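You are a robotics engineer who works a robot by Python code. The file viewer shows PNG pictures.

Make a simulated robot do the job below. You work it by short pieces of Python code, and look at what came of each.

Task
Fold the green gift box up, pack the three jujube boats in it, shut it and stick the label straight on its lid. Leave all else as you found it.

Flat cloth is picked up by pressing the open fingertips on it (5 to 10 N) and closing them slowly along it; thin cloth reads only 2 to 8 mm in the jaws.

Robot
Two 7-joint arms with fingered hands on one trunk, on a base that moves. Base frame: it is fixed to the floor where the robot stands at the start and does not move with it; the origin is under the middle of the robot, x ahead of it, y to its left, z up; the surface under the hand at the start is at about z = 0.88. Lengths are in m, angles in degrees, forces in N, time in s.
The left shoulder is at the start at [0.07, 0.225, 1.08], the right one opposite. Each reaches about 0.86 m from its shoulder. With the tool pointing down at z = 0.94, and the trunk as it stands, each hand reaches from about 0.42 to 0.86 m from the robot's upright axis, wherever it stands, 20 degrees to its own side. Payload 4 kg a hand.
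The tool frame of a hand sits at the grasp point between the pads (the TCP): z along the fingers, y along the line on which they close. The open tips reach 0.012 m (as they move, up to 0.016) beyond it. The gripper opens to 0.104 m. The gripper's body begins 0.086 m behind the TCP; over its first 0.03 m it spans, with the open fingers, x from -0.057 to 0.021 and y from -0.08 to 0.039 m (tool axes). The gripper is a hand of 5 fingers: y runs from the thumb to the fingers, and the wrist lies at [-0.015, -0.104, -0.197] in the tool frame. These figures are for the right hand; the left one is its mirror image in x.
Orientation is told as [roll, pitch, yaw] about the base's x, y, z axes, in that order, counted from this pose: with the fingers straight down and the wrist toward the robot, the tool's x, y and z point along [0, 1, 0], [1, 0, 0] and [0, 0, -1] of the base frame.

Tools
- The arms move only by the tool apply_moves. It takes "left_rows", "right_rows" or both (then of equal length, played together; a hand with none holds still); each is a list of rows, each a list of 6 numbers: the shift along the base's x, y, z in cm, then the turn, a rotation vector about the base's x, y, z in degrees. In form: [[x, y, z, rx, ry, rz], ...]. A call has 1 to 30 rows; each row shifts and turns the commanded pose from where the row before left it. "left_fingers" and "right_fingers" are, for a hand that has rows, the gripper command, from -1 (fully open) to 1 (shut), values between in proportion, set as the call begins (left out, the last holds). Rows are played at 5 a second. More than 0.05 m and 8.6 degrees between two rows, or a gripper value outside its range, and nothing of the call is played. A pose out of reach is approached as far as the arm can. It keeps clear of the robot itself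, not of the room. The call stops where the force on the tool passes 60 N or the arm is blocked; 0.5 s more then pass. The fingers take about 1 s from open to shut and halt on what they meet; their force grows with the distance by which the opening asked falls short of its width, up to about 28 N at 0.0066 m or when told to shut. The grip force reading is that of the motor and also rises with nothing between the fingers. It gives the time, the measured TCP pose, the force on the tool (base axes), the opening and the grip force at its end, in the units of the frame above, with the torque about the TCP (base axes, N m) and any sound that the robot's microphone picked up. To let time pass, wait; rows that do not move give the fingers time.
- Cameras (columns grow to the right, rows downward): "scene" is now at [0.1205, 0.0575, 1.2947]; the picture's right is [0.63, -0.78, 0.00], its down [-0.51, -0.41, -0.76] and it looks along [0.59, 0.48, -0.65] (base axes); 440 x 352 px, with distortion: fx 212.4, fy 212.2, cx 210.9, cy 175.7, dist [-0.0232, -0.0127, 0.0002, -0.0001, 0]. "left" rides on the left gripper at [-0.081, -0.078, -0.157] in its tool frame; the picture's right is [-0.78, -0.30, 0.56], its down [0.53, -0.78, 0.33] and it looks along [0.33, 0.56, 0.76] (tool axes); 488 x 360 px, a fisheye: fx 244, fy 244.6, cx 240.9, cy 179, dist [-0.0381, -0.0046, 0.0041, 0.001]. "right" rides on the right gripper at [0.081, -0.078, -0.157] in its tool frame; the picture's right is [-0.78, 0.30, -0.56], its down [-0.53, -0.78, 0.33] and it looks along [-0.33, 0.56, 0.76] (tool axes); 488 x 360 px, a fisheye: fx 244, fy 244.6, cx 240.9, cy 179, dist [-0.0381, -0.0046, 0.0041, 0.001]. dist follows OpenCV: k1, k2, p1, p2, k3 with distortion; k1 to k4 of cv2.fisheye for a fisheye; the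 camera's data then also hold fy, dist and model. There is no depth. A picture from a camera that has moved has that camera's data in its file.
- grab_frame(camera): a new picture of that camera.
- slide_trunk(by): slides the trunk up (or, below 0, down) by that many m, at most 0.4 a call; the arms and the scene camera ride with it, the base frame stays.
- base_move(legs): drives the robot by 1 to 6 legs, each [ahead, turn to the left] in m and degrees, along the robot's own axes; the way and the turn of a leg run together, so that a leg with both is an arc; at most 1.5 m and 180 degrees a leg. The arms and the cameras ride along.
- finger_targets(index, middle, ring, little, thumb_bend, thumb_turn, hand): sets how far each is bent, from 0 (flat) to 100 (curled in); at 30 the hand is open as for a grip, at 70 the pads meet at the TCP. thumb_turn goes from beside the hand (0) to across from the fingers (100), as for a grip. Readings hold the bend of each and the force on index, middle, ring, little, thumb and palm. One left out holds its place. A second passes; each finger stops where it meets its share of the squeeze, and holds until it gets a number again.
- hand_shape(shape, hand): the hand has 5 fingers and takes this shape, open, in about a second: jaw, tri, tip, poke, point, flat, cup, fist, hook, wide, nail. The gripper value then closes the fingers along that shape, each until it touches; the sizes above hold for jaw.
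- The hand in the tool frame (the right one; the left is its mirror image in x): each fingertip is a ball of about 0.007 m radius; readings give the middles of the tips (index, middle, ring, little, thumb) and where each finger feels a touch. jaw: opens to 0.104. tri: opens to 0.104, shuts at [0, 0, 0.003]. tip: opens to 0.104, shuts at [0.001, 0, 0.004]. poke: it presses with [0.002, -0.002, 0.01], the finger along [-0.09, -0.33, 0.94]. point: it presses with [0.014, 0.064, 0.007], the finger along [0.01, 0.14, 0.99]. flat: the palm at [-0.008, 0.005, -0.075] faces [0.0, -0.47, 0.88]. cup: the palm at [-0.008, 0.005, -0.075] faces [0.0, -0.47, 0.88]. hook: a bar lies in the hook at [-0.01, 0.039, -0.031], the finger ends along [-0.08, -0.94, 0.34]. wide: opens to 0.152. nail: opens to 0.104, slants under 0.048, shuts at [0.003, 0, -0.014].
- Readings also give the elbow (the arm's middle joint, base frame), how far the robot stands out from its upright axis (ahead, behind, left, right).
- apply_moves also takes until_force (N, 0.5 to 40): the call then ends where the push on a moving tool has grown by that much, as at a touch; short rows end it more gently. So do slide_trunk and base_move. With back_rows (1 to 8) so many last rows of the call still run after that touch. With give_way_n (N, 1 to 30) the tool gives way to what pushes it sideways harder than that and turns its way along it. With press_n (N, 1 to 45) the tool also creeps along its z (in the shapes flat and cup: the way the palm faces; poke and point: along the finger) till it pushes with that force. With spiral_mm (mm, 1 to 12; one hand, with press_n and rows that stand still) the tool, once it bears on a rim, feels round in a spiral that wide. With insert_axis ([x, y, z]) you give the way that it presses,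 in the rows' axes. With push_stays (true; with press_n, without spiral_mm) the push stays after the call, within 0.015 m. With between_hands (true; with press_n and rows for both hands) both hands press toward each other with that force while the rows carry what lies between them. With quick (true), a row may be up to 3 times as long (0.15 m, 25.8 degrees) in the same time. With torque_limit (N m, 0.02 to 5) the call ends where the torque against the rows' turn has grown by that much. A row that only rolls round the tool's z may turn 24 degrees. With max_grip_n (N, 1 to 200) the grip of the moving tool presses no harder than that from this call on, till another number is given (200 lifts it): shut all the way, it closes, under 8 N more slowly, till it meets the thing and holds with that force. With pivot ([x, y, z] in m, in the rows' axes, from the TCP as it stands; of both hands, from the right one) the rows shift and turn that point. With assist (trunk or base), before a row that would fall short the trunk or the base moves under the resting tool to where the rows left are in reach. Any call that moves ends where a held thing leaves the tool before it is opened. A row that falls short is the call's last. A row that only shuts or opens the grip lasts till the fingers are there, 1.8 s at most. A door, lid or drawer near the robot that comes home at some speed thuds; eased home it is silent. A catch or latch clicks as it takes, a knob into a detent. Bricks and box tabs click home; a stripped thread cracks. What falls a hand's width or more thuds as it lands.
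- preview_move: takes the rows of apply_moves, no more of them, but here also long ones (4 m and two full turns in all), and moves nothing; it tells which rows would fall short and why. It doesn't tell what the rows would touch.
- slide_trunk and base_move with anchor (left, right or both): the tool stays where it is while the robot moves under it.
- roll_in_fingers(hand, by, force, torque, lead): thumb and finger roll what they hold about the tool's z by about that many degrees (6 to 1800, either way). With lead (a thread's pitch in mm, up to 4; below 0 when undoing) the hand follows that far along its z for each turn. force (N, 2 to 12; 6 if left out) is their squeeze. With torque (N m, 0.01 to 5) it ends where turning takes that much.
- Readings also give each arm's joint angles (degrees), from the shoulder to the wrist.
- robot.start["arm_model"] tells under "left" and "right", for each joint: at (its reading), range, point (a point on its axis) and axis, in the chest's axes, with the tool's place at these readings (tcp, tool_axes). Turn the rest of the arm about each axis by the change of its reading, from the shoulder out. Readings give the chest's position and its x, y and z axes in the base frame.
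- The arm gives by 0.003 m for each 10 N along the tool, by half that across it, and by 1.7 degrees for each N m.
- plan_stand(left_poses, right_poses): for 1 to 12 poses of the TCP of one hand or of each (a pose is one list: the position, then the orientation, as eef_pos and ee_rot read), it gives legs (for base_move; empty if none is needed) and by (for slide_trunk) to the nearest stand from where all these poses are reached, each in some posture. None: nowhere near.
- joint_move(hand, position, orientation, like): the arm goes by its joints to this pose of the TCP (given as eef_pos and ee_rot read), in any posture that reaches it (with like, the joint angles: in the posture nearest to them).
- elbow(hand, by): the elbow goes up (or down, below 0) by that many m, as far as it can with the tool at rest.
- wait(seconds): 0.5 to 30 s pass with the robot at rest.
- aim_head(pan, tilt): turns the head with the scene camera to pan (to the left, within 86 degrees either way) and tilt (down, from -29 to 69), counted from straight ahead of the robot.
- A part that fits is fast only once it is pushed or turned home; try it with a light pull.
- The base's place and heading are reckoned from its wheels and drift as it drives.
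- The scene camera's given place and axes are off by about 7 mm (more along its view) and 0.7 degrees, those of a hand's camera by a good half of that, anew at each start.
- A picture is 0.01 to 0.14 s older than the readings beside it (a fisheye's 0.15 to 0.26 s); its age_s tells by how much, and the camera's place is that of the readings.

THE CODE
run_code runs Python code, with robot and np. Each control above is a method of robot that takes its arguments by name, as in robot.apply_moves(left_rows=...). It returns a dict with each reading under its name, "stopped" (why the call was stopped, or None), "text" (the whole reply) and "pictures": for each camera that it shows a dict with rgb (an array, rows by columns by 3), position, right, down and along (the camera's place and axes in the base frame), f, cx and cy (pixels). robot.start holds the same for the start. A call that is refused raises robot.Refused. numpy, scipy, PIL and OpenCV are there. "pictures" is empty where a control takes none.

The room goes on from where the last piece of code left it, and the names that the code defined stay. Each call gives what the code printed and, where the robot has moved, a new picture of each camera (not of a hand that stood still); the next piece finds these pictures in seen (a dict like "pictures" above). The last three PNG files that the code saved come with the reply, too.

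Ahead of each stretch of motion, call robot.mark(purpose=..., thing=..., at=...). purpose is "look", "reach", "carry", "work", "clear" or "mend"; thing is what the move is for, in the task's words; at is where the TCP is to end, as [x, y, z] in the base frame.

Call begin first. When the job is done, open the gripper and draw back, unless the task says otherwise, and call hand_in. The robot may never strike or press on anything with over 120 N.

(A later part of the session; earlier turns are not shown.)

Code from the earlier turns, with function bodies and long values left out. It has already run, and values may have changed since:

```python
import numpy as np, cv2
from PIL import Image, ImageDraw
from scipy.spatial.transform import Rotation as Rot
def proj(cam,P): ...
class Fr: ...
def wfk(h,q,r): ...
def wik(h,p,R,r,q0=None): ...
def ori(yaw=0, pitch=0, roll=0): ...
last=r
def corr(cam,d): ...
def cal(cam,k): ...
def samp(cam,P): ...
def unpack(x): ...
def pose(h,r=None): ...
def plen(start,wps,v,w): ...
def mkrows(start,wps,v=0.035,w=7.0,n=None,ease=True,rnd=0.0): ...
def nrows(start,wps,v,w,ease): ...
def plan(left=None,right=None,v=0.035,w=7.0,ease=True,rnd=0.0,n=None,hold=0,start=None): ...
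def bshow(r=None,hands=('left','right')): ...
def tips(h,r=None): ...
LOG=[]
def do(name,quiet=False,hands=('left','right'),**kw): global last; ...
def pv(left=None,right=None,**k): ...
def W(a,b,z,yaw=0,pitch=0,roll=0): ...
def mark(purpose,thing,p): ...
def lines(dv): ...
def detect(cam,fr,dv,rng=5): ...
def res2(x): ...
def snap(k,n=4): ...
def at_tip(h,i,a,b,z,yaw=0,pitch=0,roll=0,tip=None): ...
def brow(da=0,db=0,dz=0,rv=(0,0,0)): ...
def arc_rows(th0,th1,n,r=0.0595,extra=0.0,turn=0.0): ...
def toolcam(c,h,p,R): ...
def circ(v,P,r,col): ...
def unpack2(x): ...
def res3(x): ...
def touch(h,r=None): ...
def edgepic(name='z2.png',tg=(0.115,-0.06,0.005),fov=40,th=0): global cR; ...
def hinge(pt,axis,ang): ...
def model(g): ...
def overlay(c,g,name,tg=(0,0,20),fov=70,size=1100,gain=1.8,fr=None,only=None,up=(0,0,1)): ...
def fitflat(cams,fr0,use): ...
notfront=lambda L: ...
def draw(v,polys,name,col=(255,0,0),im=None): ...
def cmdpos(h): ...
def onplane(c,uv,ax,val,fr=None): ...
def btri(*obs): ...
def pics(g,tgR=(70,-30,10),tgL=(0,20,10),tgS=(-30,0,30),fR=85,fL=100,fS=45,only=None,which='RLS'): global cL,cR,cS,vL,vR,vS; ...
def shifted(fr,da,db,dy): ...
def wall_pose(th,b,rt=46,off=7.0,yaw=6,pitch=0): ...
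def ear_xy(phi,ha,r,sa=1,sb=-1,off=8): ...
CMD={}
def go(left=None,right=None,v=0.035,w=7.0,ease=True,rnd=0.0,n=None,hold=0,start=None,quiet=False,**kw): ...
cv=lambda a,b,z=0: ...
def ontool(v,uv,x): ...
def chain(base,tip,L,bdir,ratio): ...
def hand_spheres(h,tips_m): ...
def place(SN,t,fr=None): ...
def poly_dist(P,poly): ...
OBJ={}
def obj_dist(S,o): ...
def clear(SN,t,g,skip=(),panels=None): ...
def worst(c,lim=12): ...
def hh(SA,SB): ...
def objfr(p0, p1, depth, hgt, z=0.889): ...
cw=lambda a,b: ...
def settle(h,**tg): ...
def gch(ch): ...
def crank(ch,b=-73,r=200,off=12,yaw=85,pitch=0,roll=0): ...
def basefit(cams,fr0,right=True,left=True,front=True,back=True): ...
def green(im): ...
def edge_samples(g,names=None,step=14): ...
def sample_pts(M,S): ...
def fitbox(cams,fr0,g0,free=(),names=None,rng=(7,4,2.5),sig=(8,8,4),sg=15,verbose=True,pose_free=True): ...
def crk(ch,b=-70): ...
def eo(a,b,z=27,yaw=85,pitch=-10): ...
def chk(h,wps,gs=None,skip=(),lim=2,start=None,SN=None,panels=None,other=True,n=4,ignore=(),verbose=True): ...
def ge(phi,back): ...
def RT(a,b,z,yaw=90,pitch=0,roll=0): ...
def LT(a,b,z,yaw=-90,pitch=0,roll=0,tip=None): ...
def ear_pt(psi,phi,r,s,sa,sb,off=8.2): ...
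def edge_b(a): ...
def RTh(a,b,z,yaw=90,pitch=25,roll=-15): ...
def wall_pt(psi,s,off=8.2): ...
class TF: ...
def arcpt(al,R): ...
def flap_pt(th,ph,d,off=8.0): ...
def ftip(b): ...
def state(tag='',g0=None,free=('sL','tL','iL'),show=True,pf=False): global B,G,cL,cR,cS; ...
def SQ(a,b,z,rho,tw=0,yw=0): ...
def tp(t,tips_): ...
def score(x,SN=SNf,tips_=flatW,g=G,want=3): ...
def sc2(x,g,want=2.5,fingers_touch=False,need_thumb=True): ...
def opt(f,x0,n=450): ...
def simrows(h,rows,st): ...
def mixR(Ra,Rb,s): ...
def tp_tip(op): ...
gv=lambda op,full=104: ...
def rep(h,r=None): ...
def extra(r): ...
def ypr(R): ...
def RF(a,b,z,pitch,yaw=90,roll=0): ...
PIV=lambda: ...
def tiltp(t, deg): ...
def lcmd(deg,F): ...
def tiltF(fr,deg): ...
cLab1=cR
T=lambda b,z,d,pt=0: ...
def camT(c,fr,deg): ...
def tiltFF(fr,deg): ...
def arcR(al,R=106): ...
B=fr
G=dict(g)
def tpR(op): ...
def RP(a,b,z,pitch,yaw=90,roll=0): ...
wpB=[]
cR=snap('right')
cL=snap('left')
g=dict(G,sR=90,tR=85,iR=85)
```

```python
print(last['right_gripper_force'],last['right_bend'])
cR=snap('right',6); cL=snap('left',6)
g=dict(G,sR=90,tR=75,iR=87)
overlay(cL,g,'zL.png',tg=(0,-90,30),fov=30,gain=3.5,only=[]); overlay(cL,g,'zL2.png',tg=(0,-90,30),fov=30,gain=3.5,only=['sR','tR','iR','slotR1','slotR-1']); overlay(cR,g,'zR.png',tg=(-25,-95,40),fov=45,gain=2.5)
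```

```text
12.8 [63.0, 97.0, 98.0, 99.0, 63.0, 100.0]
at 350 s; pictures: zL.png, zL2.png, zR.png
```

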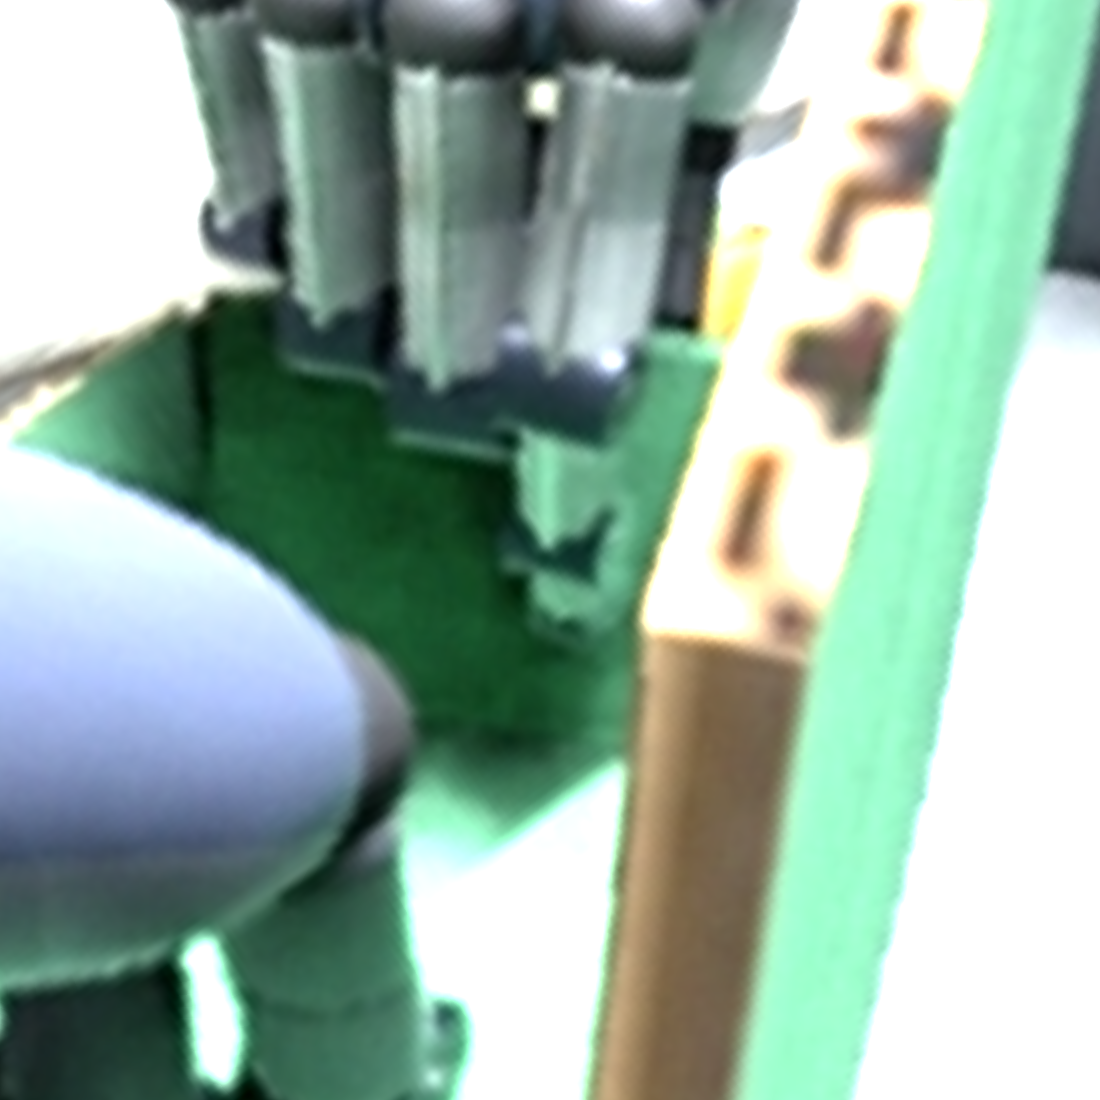

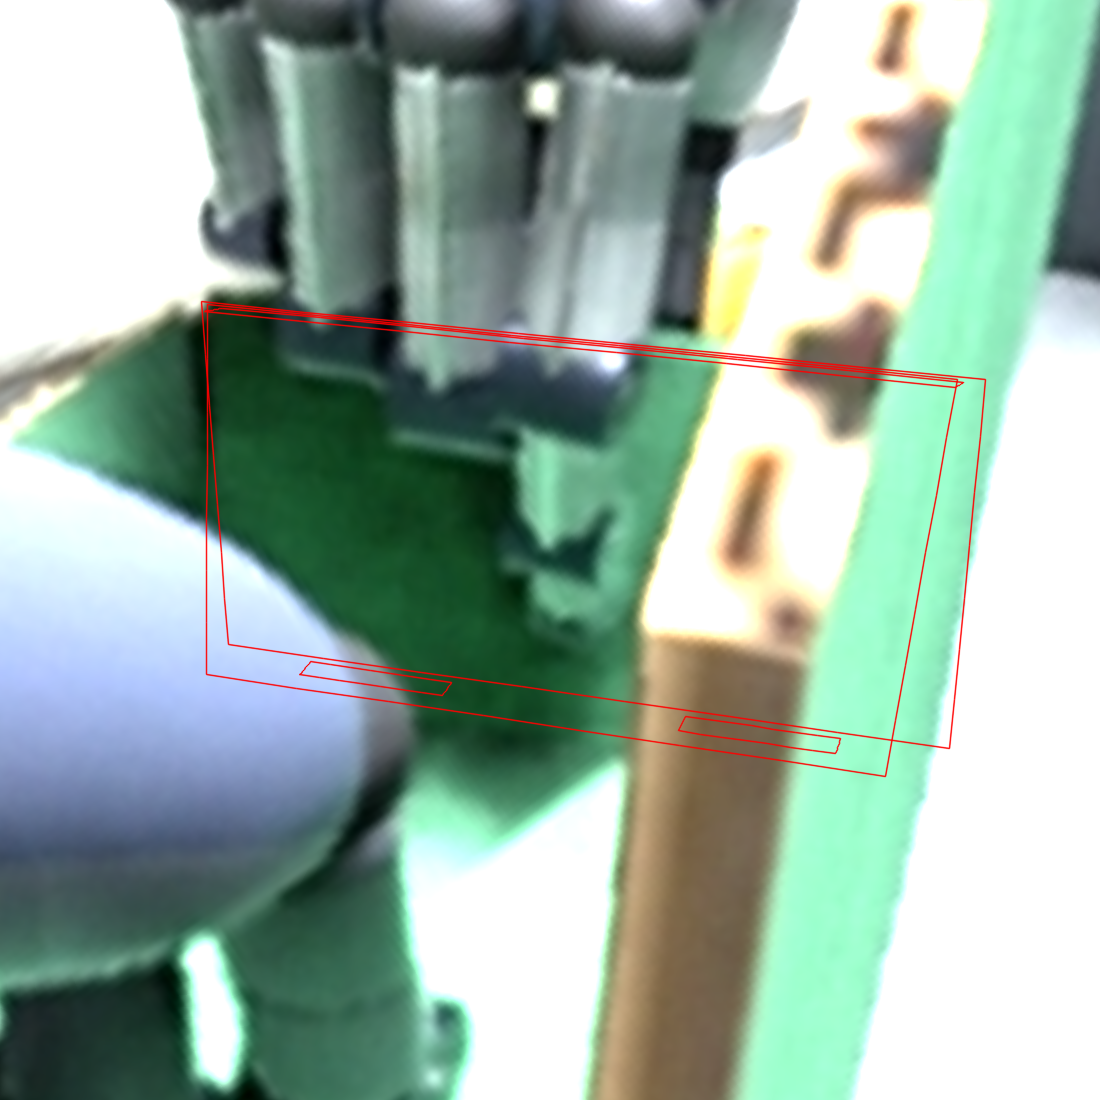

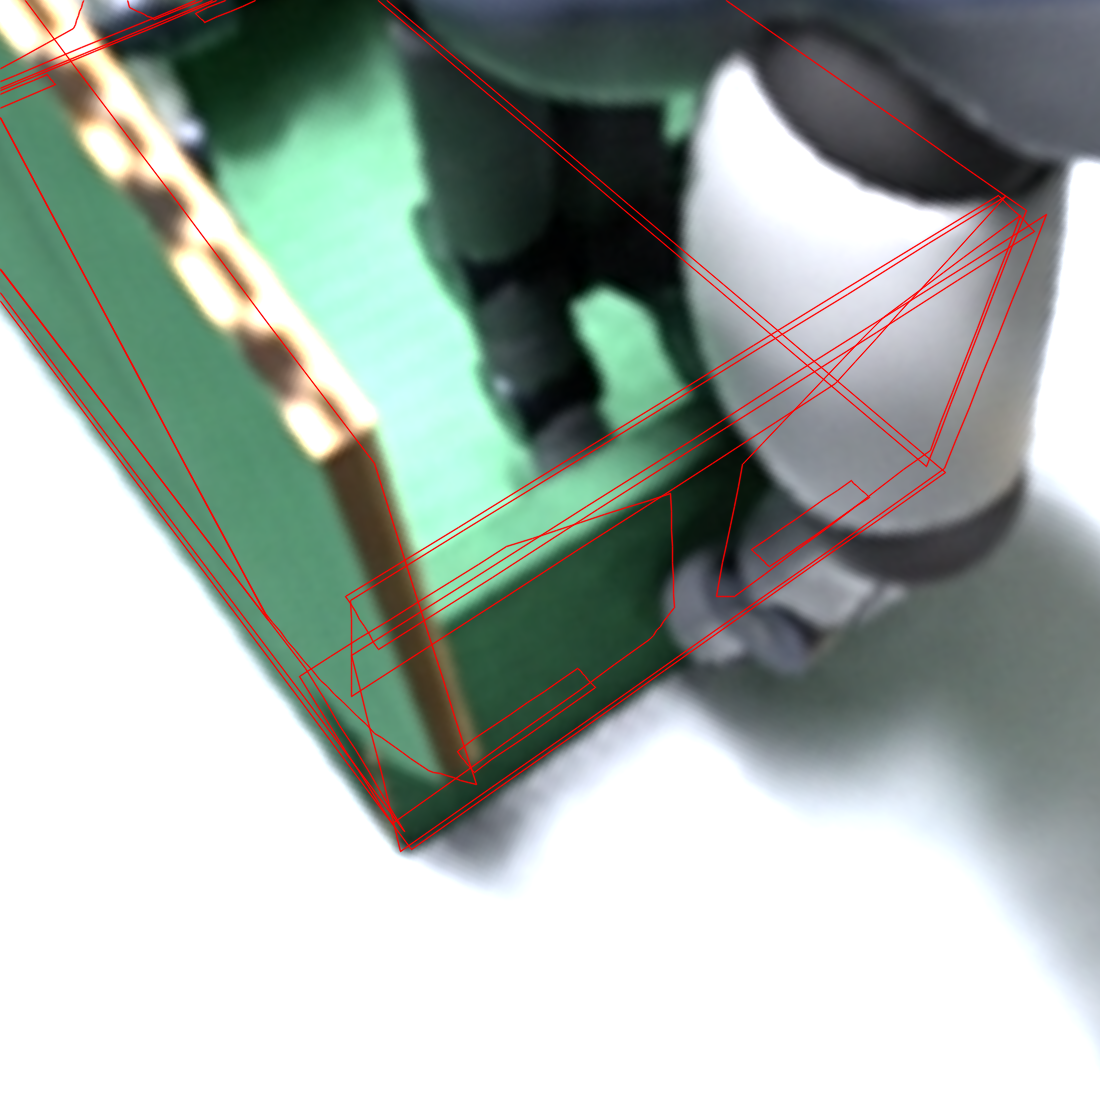

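```python
r=do('apply_moves',quiet=True,right_rows=[brow(db=-1,dz=1.5),brow(db=-1,dz=1)]+[[0]*6]*3,right_fingers=1.0,max_grip_n=27)
rep('right'); print(tips('right')[[0,4]],touch('right'),last['right_gripper_force']); rep('left')
```

```text
right tcp [  -6.2 -102.4   32.8] F [-0.3 -1.7 -0.7] gap 0.0109 ff [18.1, 0.0, 0.0, 0.0, 19.6, 0.1] stop None
[[  -8.2  -93.4   29.9]
 [  -7.5 -111.6   31. ]] [(0, 'box', [-8.1, -97.8, 29.5], 'rel', [0.1, -4.4, -0.4]), (4, 'box', [-7.2, -106.8, 31.0], 'rel', [0.3, 4.8, -0.0])] 25.9
left tcp [-8.9 82.   6. ] F [ 1.   5.3 12.6] gap 0.0999 ff [12.5, 0.0, 0.1, 0.1, 0.4, 0.0] stop None
at 351 s; pictures: scene, right
```

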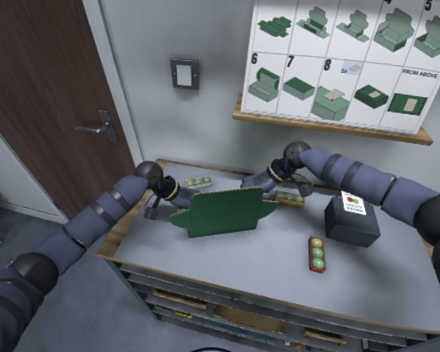

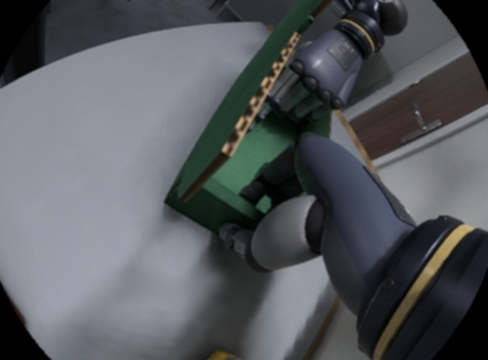

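```python
r=do('apply_moves',quiet=True,right_rows=[brow(db=1,dz=-2),brow(db=0.5,dz=-2)]+[[0]*6]*8,press_n=29,insert_axis=[0,0,-1],right_fingers=1.0,max_grip_n=9)
rep('right'); print(tips('right')[[0,4]],touch('right'),last['right_gripper_force']); rep('left')
```

```text
right tcp [ -6.3 -99.2  25.2] F [-1.8 -4.  29.3] gap 0.01 ff [5.4, 18.1, 0.1, 0.0, 12.7, 0.0] stop None
SOUND ['heard: click, click']
[[  -7.9  -93.7   22.5]
 [  -7.3 -113.    23.1]] [(0, 'box', [-7.9, -98.6, 23.5], 'rel', [-0.0, -4.9, 1.0]), (1, 'box', [2.4, -99.0, 59.4], 'rel', [1.9, 2.4, -27.6]), (4, 'box', [-7.1, -108.2, 21.8], 'rel', [0.2, 4.8, -1.3])] 9.1
left tcp [-10.7  82.8   5.6] F [ 2.2  2.4 12.2] gap 0.0999 ff [12.1, 0.1, 0.1, 0.1, 0.6, 0.0] stop None
SOUND ['heard: click, click']
at 354 s; pictures: scene, right
```

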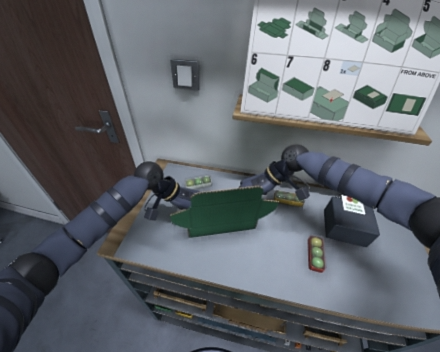

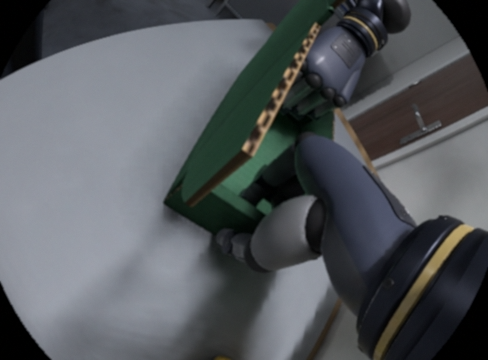

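```python
G.update(sR=90,tR=90,iR=90,efR=90,ebR=90,back=86,lid=0)
cS=snap('scene'); cR=snap('right'); cL=snap('left')
fr,g=fitbox([cR,cS,cL],B,G,free=('lid','back','front'),rng=(12,7,4,2.5),pose_free=True); B=fr; G=dict(g)
print(B.o,B.yaw)
for h in ('left','right'):
    CMD[h]=(cmdpos(h)[0],pose(h)[1]); print(h,(B.l(CMD[h][0])*1000).round(1),(B.l(pose(h)[0])*1000).round(1),ypr(pose(h)[1]))
Bn=Fr(0.502,0.375,12.0,B.o[2])
def carryF(t,F0,F1,dz=0): return (F1.w(F0.l(t[0]))+[0,0,dz/1000],F1.R@F0.R.T@t[1])
gl=W(-8,100,33,-90,0,0); gr=W(-7,-100.5,28,90,0,0)
print(pv(left=[gl,carryF(gl,B,Bn)],right=[gr,carryF(gr,B,Bn)])['text'][:80])
overlay(cS,G,'zS.png',tg=(0,0,20),fov=65,gain=1.4,size=1000,fr=Bn,only=['base'])
```

```text
edges 252 med 0.82 shift [ 0.8 -3.2 -0.3] sd [0.1 0.2 0.  0.2 0.2 0.9] {'lid': 4.7, 'back': 81.0, 'front': 87.5}
[0.56638138 0.37647077 0.8917    ] 26.627891059954994
left [-10.9  84.3  -3.3] [-11.9  86.    5.6] [-98.   0.   1.]
right [ -6.7 -96.4   7.9] [ -6.5 -96.   25.2] [90.  0. -1.]
every row is in reach
left fingertips at the last pose, as now bent (base frame): [[0.487, 0.411, 0.914], [0.484, 0.475, 0.963], [0.499, 0.482, 0.972], [0.509, 0.485, 0.978], [0.463, 0.529, 0.917]]
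right fingertips at the last pose, as now bent (base frame): [[0.512, 0.28, 0.9], [0.525, 0.274, 0.964], [0.542, 0.276, 0.968], [0.554, 0.278, 0.973], [0.517, 0.261, 0.899]]
every row is in reach
left fingertips at the last pose, as now bent (base frame)
at 354 s; pictures: scene, zS.png
```

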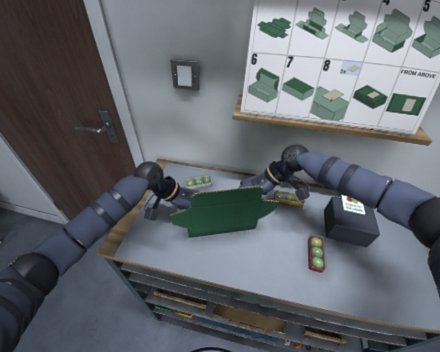

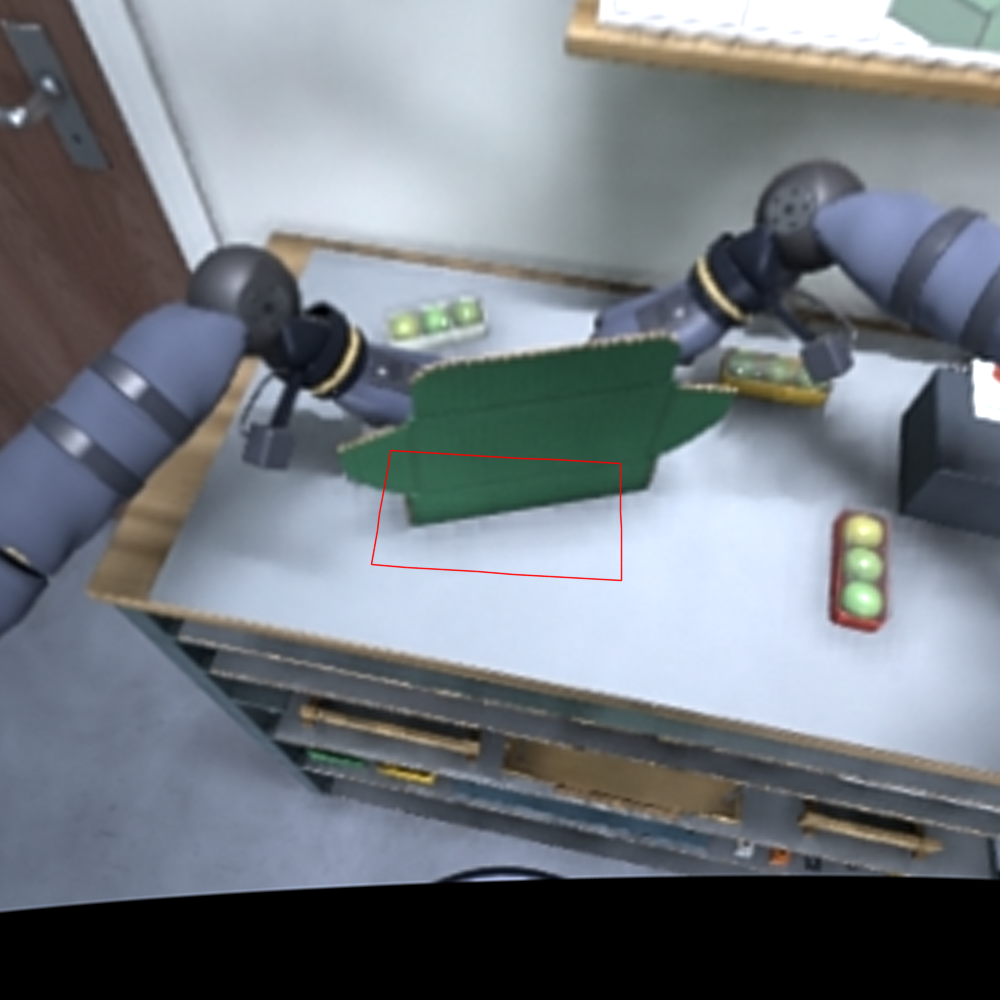

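```python
gr=W(-6.5,-97.5,27,90,0,0)
mark('reach','green gift box',gl)
r=go(left=[W(-11,87,20,-96,0,0),W(-9,94,32,-92,0,0),gl],right=[gr],start='cmd',n=4,hold=2,quiet=True,left_fingers=1.0,right_fingers=1.0,max_grip_n=12)
rep('left'); rep('right'); print(tips('left')[[0,4]],tips('right')[[0,4]])
okg=min(last['left_finger forces'][0],last['left_finger forces'][4],last['right_finger forces'][0],last['right_finger forces'][4])>3
print(okg)
if okg:
    def Fmid(s): return Fr(*(B.o[:2]*(1-s)+Bn.o[:2]*s),B.yaw*(1-s)+Bn.yaw*s,B.o[2])
    pathL=[carryF(gl,B,Fmid(s),dz) for s,dz in ((0.03,6),(0.3,9),(0.7,9),(0.97,6),(1,0))]
    pathR=[carryF(gr,B,Fmid(s),dz) for s,dz in ((0.03,6),(0.3,9),(0.7,9),(0.97,6),(1,0))]
    rows={}
    for h,path,st in (('left',pathL,gl),('right',pathR,gr)):
        S_=[0.0,0.04,0.15,0.32,0.5,0.68,0.85,0.96,1.0,1.0]; DZ=[4,8,10,10,10,10,9,7,3,0]
        P=[st]+[carryF(st,B,Fmid(s),dz) for s,dz in zip(S_,DZ)]
        rows[h+'_rows']=[[float(x) for x in np.r_[(q[0]-p[0])*100,Rot.from_matrix(q[1]@p[1].T).as_rotvec(degrees=True)]] for p,q in zip(P[:-1],P[1:])]
        CMD[h]=P[-1]
    mark('carry','green gift box',CMD['right'])
    r=do('apply_moves',quiet=True,**rows); Bold=B; B=Bn
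    rep('left'); rep('right')
```

```text
left tcp [-8.9 98.8 36.1] F [-0.3 -3.   1.9] gap 0.0797 ff [0.1, 3.5, 0.1, 0.0, 0.0, 0.1] stop None
right tcp [ -7.1 -98.   26.6] F [1.3 3.5 1.8] gap 0.0099 ff [7.9, 8.8, 0.0, 0.1, 8.7, 0.1] stop None
[[ -9.2  60.2  31.6]
 [ -8.2 153.7  34. ]] [[  -8.6  -90.8   24.7]
 [  -7.  -110.1   23.4]]
False
at 356 s; pictures: scene, left
```

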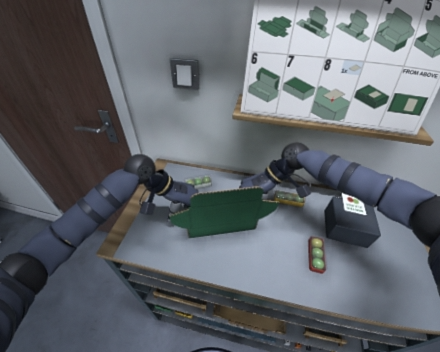

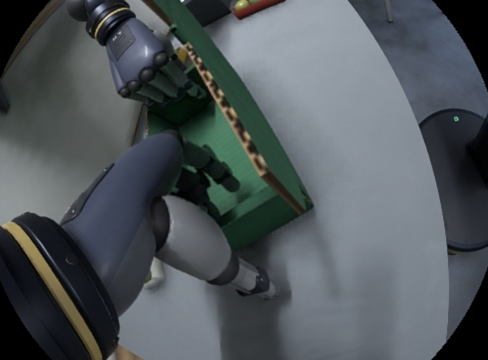

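```python
print(touch('left'))
gl=W(-8,100,40,-90,0,0)
r=go(left=[gl],start='cmd',n=2,hold=4,quiet=True,left_fingers=1.0,max_grip_n=12)
rep('left'); print(tips('left')[[0,4]],touch('left'))
```

```text
[(1, 'box', [0.9, 97.0, 60.6], 'rel', [0.6, -4.1, -22.5])]
left tcp [-10.1  97.9  42. ] F [ 0.4 -7.9 -0.9] gap 0.007 ff [8.4, 0.1, 0.1, 0.0, 0.0, 0.0] stop None
[[-12.   96.1  38.8]
 [-10.7 129.9  38.2]] [(0, 'box', [-12.6, 99.6, 39.2], 'rel', [-0.6, 3.5, 0.4])]
at 360 s; pictures: scene, right, left
```

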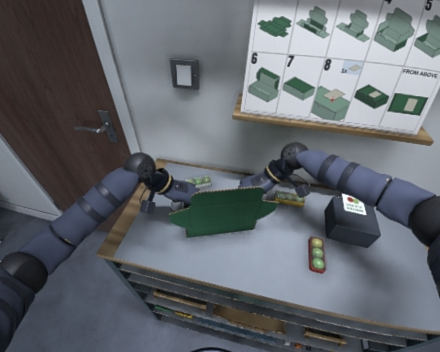

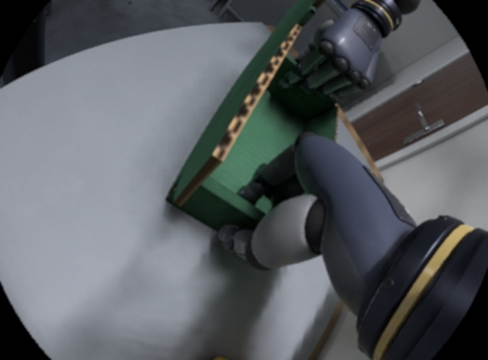

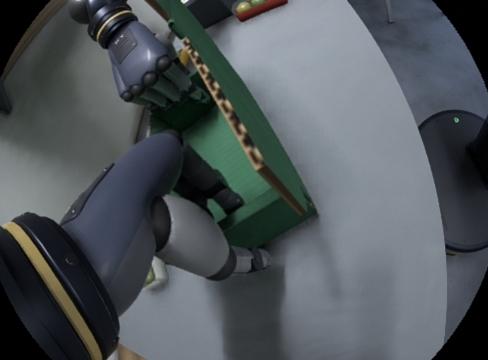

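```python
print(last['left_bend'],last['left_fingertips'],last['left_gripper_force']); rep('right')
mark('mend','green gift box',gl)
r=do('apply_moves',quiet=True,left_rows=[[0]*6]*2,left_fingers=gv(40))
rep('left'); print(tips('left')[[0,4]],touch('left'),last['left_bend']); rep('right')
```

```text
[71.0, 100.0, 100.0, 100.0, 60.0, 100.0] [[-0.0019, 0.0019, 0.0032], [0.0081, -0.0017, -0.0587], [0.0252, -0.0043, -0.0653], [0.037, -0.0062, -0.0711], [-0.0007, -0.0319, 0.0045]] 12.0
right tcp [ -5.9 -94.6  26.6] F [-0.6  7.8  2.8] gap 0.0077 ff [12.6, 6.5, 0.1, 0.0, 7.6, 0.1] stop None
left tcp [-10.4  99.   39.6] F [0.4 0.  0.1] gap 0.0434 ff [0.0, 0.0, 0.0, 0.0, 0.0, 0.1] stop None
[[-10.1  71.2  35.2]
 [-10.2 126.9  36.6]] None [54.0, 93.0, 95.0, 96.0, 54.0, 100.0]
right tcp [ -4.7 -98.5  26.7] F [0.1 1.2 2.7] gap 0.009 ff [9.6, 5.1, 0.0, 0.1, 9.5, 0.0] stop None
at 362 s; pictures: scene, left
```

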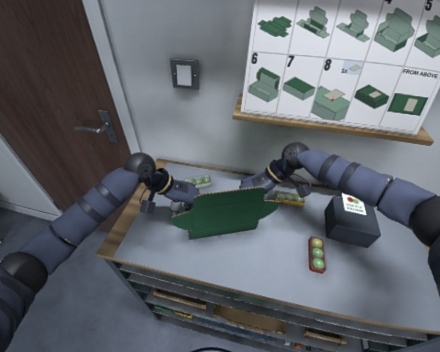

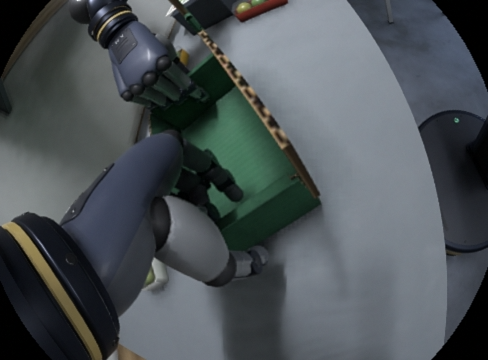

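```python
cS=snap('scene'); cR=snap('right',6); cL=snap('left',6)
fr,g=fitbox([cR,cS,cL],B,dict(G,back=79,lid=2),free=('lid','back','front'),rng=(14,9,4,2.5),pose_free=True)
overlay(cL,g,'zL.png',tg=(-30,60,50),fov=80,fr=fr); overlay(cR,g,'zR.png',tg=(-30,-60,50),fov=80,fr=fr); overlay(cR,g,'zR2.png',tg=(-10,95,35),fov=32,fr=fr,gain=3.5,only=[])
```

```text
edges 198 med 0.73 shift [-3.  -0.3  1.2] sd [0.2 0.2 0.1 0.2 0.2 1.2] {'lid': 4.6, 'back': 81.3, 'front': 89.6}
at 362 s; pictures: zL.png, zR.png, zR2.png
```

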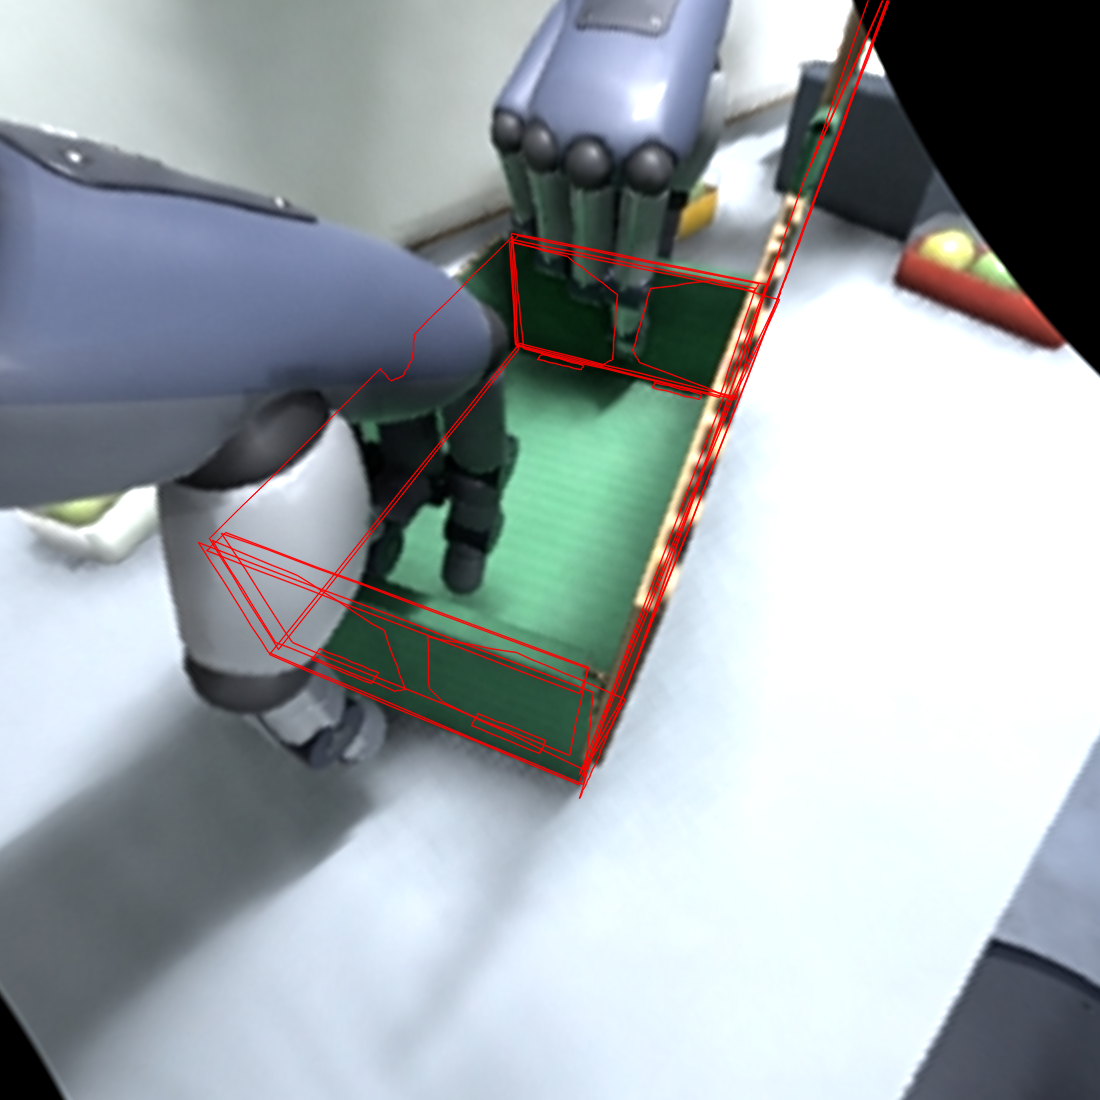

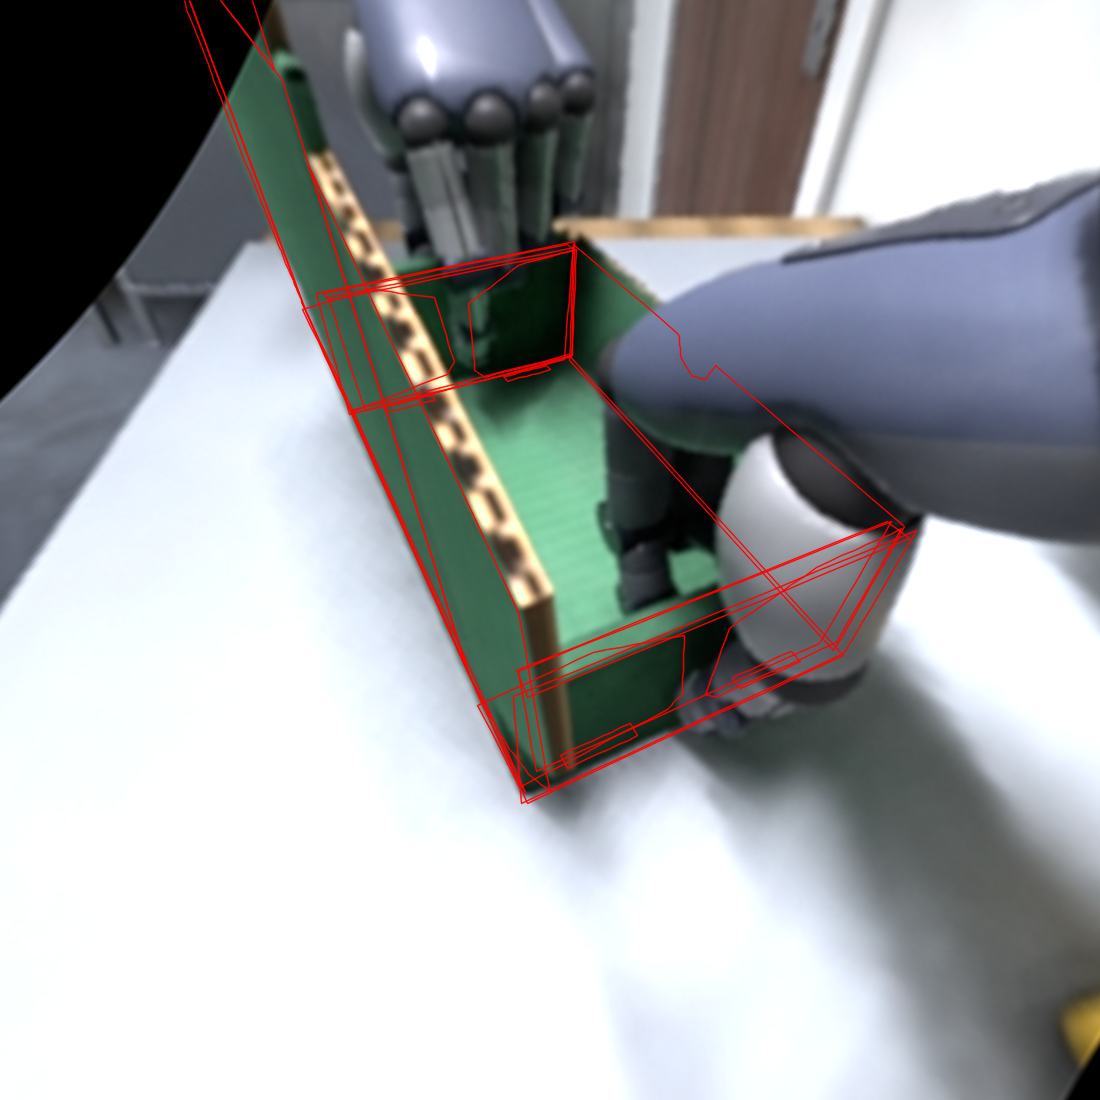

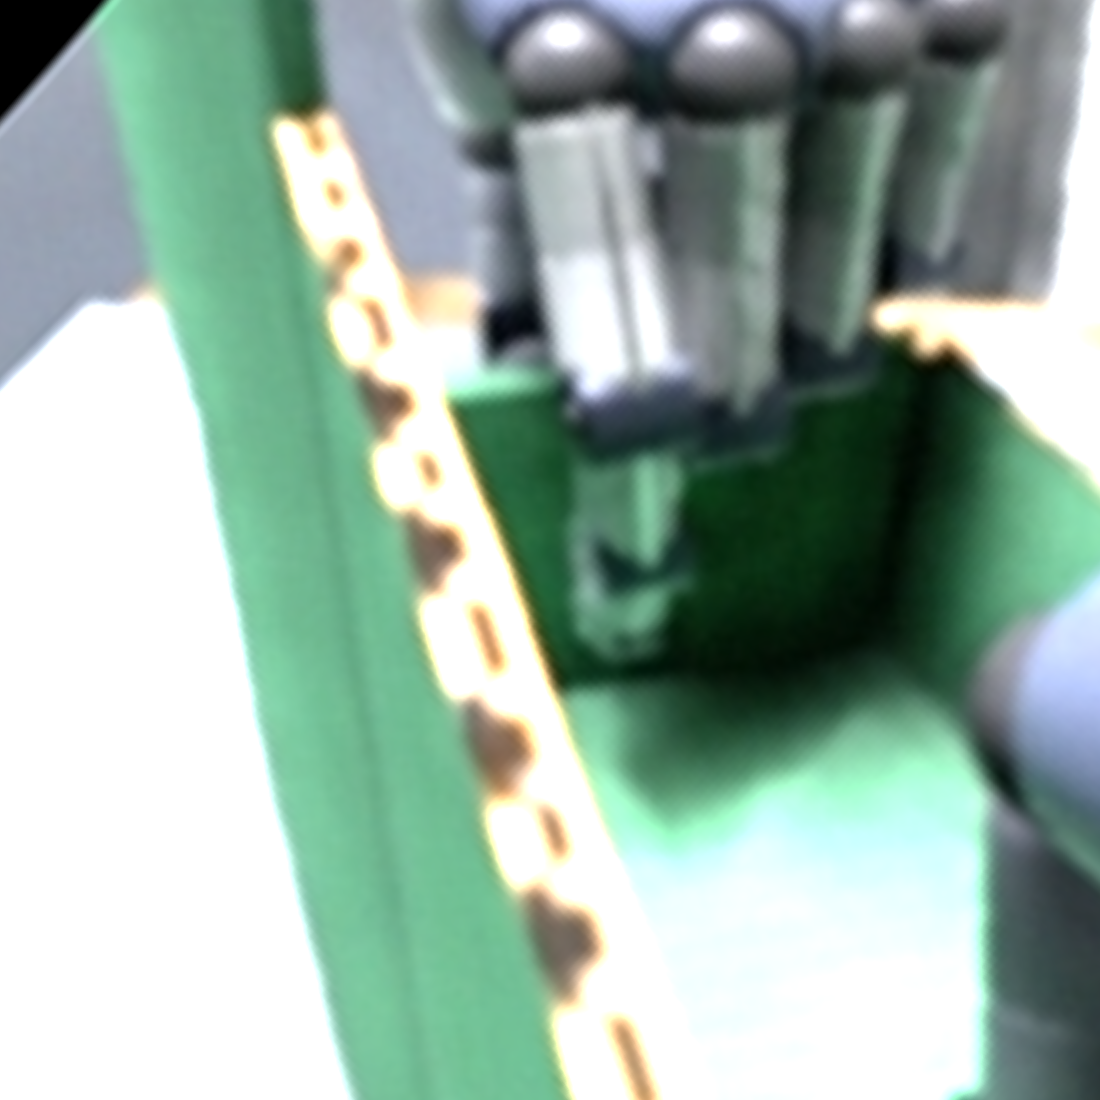

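```python
B=fr; G=dict(g)
r=do('apply_moves',quiet=True,left_rows=[[0]*6],left_fingers=1.0,max_grip_n=12)
rep('left'); rep('right'); print(tips('left')[[0,4]],tips('right')[[0,4]])
okg=min(last['left_finger forces'][0],last['left_finger forces'][4],last['right_finger forces'][0],last['right_finger forces'][4])>3
print(okg)
if okg:
    def Fmid(s): return Fr(*(B.o[:2]*(1-s)+Bn.o[:2]*s),B.yaw*(1-s)+Bn.yaw*s,B.o[2])
    rows={}
    for h in ('left','right'):
        st=(cmdpos(h)[0],pose(h)[1])
        S_=[0.0,0.04,0.15,0.32,0.5,0.68,0.85,0.96,1.0,1.0]; DZ=[4,8,10,10,10,10,9,7,3,0]
        P=[st]+[carryF(st,B,Fmid(s),dz) for s,dz in zip(S_,DZ)]
        rows[h+'_rows']=[[float(x) for x in np.r_[(q[0]-p[0])*100,Rot.from_matrix(q[1]@p[1].T).as_rotvec(degrees=True)]] for p,q in zip(P[:-1],P[1:])]
        CMD[h]=P[-1]
    mark('carry','green gift box',CMD['right'])
    r=do('apply_moves',quiet=True,**rows); Bold=B; B=Bn
    rep('left'); rep('right')
```

```text
left tcp [-5.2 99.4 39.7] F [ 0.8  0.4 -0.6] gap 0.0077 ff [10.0, 0.0, 0.0, 0.1, 10.3, 0.0] stop None
right tcp [ -4.2 -98.2  26.8] F [-0.3  1.3  3.8] gap 0.0078 ff [10.2, 3.7, 0.0, 0.0, 9.7, 0.0] stop None
[[ -6.4  93.5  35.3]
 [ -5.4 113.   37.6]] [[  -5.4  -91.2   24.2]
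 [  -4.7 -110.1   23.9]]
True
left tcp [ -3.5 101.8  41.1] F [ 0.6 -3.3  0.3] gap 0.0054 ff [12.6, 0.1, 0.0, 0.0, 8.9, 0.0] stop None
right tcp [ -4.7 -96.9  27.2] F [-0.1  3.6  2.7] gap 0.0078 ff [10.2, 5.8, 0.1, 0.0, 9.1, 0.0] stop None
at 367 s; pictures: scene, right, left
```

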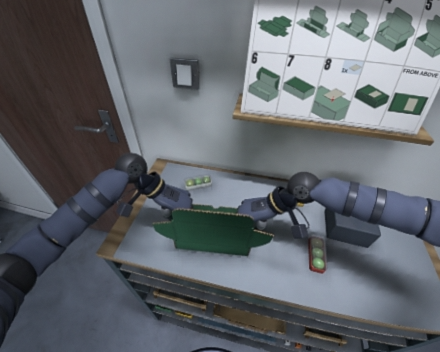

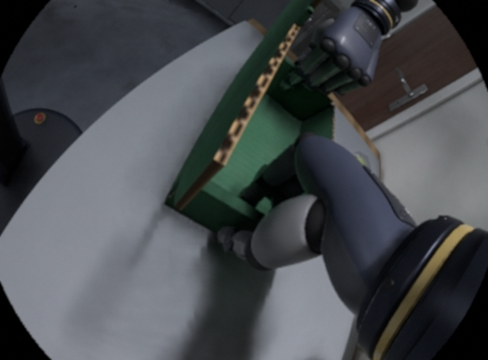

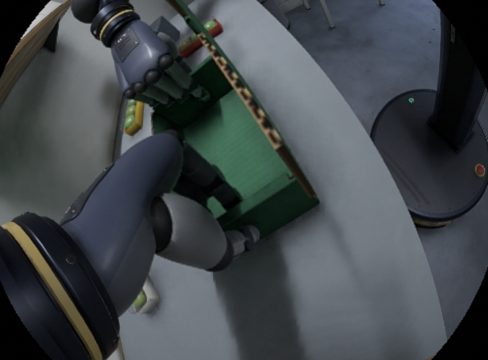

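```python
print([(i,e[2]['t'],list(e[2].get('pictures',{}).keys())) for i,e in enumerate(LOG) if i>128 and isinstance(e[2],dict)])
def vcam(c,tgw,fov,size,gain=1.8):
    o=np.array(c['position']); z=np.array(tgw)-o; z/=np.linalg.norm(z); x=np.cross(z,[0,0,1.]); x/=np.linalg.norm(x); y=np.cross(z,x)
    f=size/2/np.tan(np.radians(fov/2)); u,v=np.meshgrid(np.arange(size)-size/2,np.arange(size)-size/2)
    D=(u[...,None]*x+v[...,None]*y+f*z).reshape(-1,3); D/=np.linalg.norm(D,axis=1)[:,None]
    uv=proj(c,o+D*0.3).reshape(size,size,2).astype(np.float32)
    im=np.ascontiguousarray(np.clip(cv2.remap(np.asarray(c['rgb'],np.float32),uv[...,0],uv[...,1],cv2.INTER_CUBIC)*gain,0,255).astype(np.uint8))
    pj=lambda P:(lambda d:np.c_[d@x/(d@z)*f+size/2,d@y/(d@z)*f+size/2])(np.atleast_2d(P)-o)
    rayf=lambda u_,v_:(lambda d:(o,d/np.linalg.norm(d)))((u_-size/2)*x+(v_-size/2)*y+f*z)
    return im,pj,rayf
ZT=0.889
def boat_polys(x,y,yaw,L=100,Wd=42,H=40,h1=22,Lb=90,Wb=32):
    F=Fr(x,y,yaw,ZT); rect=lambda l,w,z:np.array([F.w(np.array([sx*l/2,sy*w/2,z])/1000) for sx,sy in ((1,1),(1,-1),(-1,-1),(-1,1))])
    return [rect(Lb,Wb,0),rect(L,Wd,h1),rect(L,Wd,H)]
def showboat(c,bp,fov=30,size=550,gain=1.8,**k):
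    im,pj,rf=vcam(c,[bp[0],bp[1],ZT+0.02],fov,size,gain)
    for P,col in zip(boat_polys(*bp,**k),((0,0,255),(255,0,255),(255,0,0))): cv2.polylines(im,[np.round(pj(P)*16).astype(np.int32)],True,col,1,cv2.LINE_AA,4)
    return im
BO={k:(OBJ[k][0].o[0],OBJ[k][0].o[1],OBJ[k][0].yaw+(0 if k=='red' else 90)) for k in ('red','yellow','white')}; print(BO)
cS=snap('scene',8); cR=snap('right'); cL=snap('left')
ims=[showboat(cS,BO['red'],16),showboat(cS,BO['yellow'],16),showboat(cS,BO['white'],16),showboat(cLab1,BO['red'],40),showboat(cL,BO['yellow'],22),showboat(cL,BO['white'],30)]
Image.fromarray(np.vstack([np.hstack(ims[:3]),np.hstack(ims[3:])])).save('zB.png')
```

```text
[(129, 315.4, []), (130, 318.1, []), (131, 319.0, []), (132, 321.9, []), (133, 324.0, []), (134, 326.2, []), (135, 328.4, []), (136, 329.6, []), (137, 330.7, []), (138, 332.6, []), (139, 334.7, []), (140, 336.6, []), (141, 339.7, []), (142, 340.6, []), (143, 343.5, []), (144, 345.7, []), (145, 346.8, []), (146, 348.0, []), (147, 349.7, []), (148, 351.4, []), (149, 353.9, []), (150, 355.6, []), (151, 359.6, []), (152, 361.9, []), (153, 364.6, []), (154, 367.0, [])]
{'red': (np.float64(0.5274364794967665), np.float64(0.08211548737624977), np.float64(3.1442340771852737)), 'yellow': (np.float64(0.7137535400599747), np.float64(0.1645993810921647), np.float64(92.76087621993317)), 'white': (np.float64(0.6859340421801232), np.float64(0.49415864920709784), np.float64(122.10020470831196))}
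at 367 s; pictures: zB.png
```

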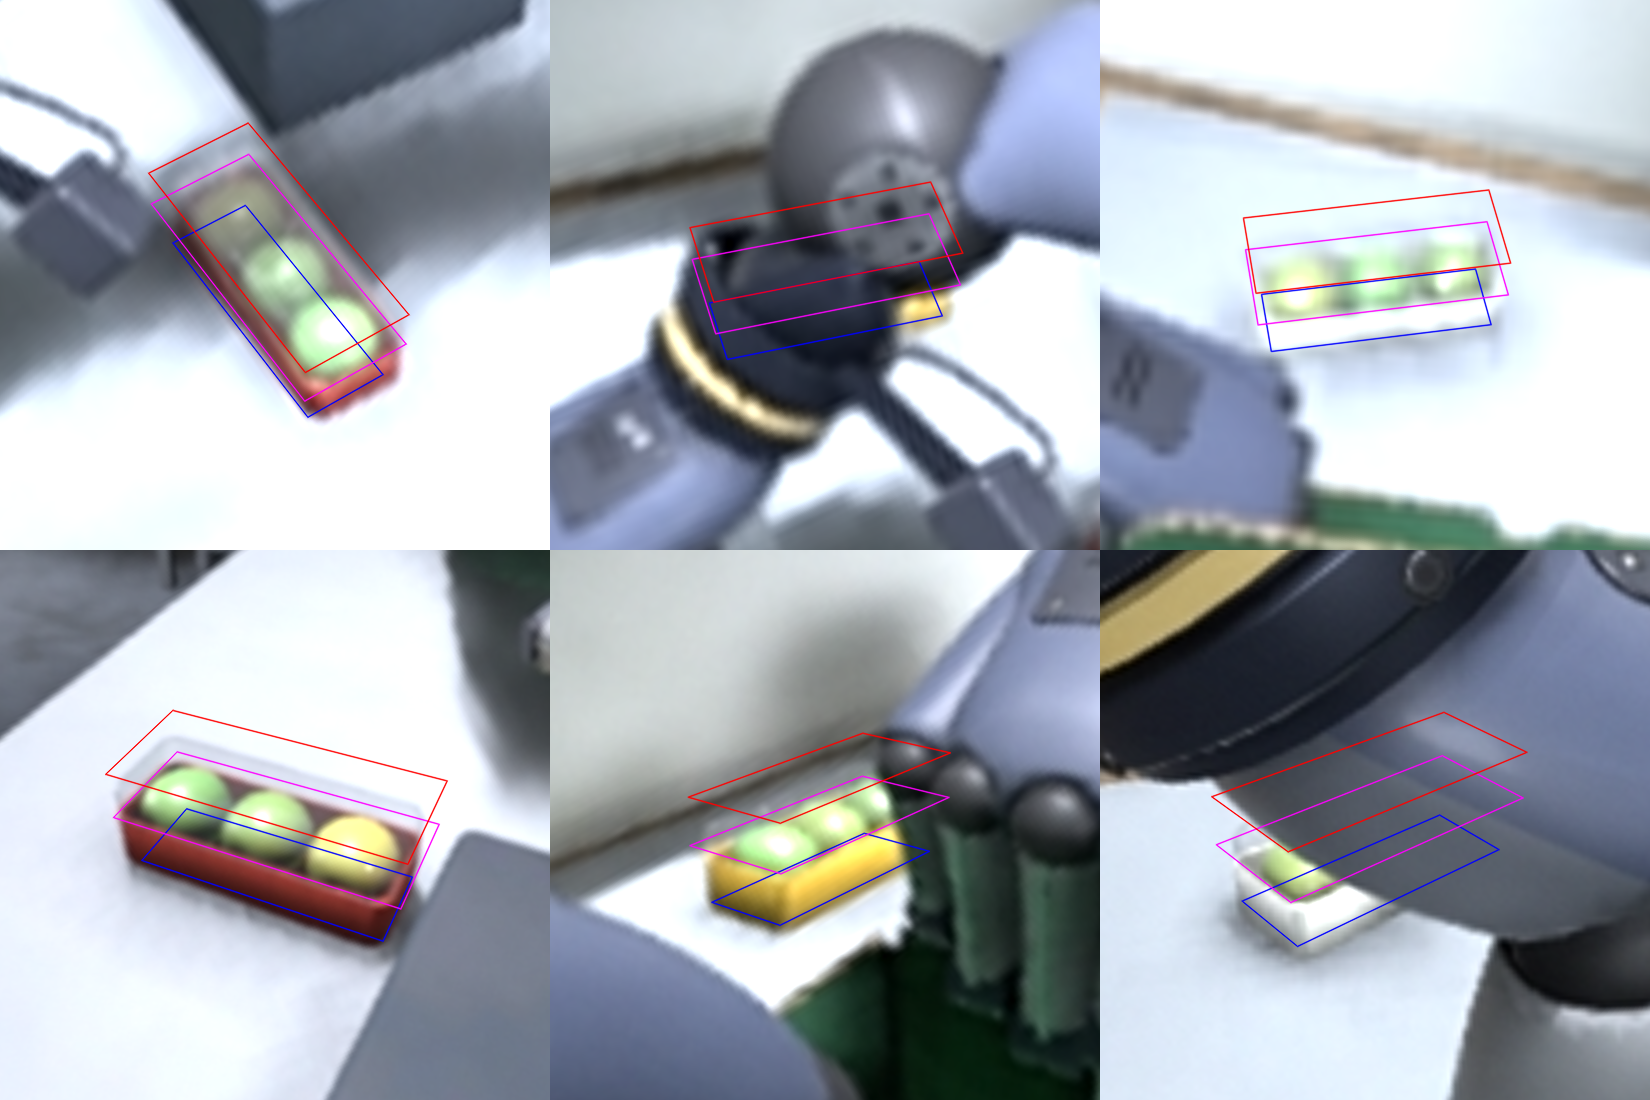

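```python
BK=dict(L=95,Wd=35,H=32,h1=19,Lb=93,Wb=32)
BO['red']=(0.5255,0.0818,3.5); BO['yellow']=(0.712,0.166,92.8); BO['white']=(0.686,0.4935,121.5)
ims=[showboat(cS,BO['red'],14,gain=1.3,**BK),showboat(cS,BO['white'],12,gain=1.1,**BK),showboat(cLab1,BO['red'],30,gain=1.5,**BK),showboat(cL,BO['red'],20,gain=1.5,**BK),showboat(cL,BO['yellow'],15,gain=1.5,**BK),showboat(cL,BO['white'],22,gain=1.3,**BK)]
Image.fromarray(np.vstack([np.hstack(ims[:3]),np.hstack(ims[3:])])).save('zB.png')
```

```text
at 367 s; pictures: zB.png
```

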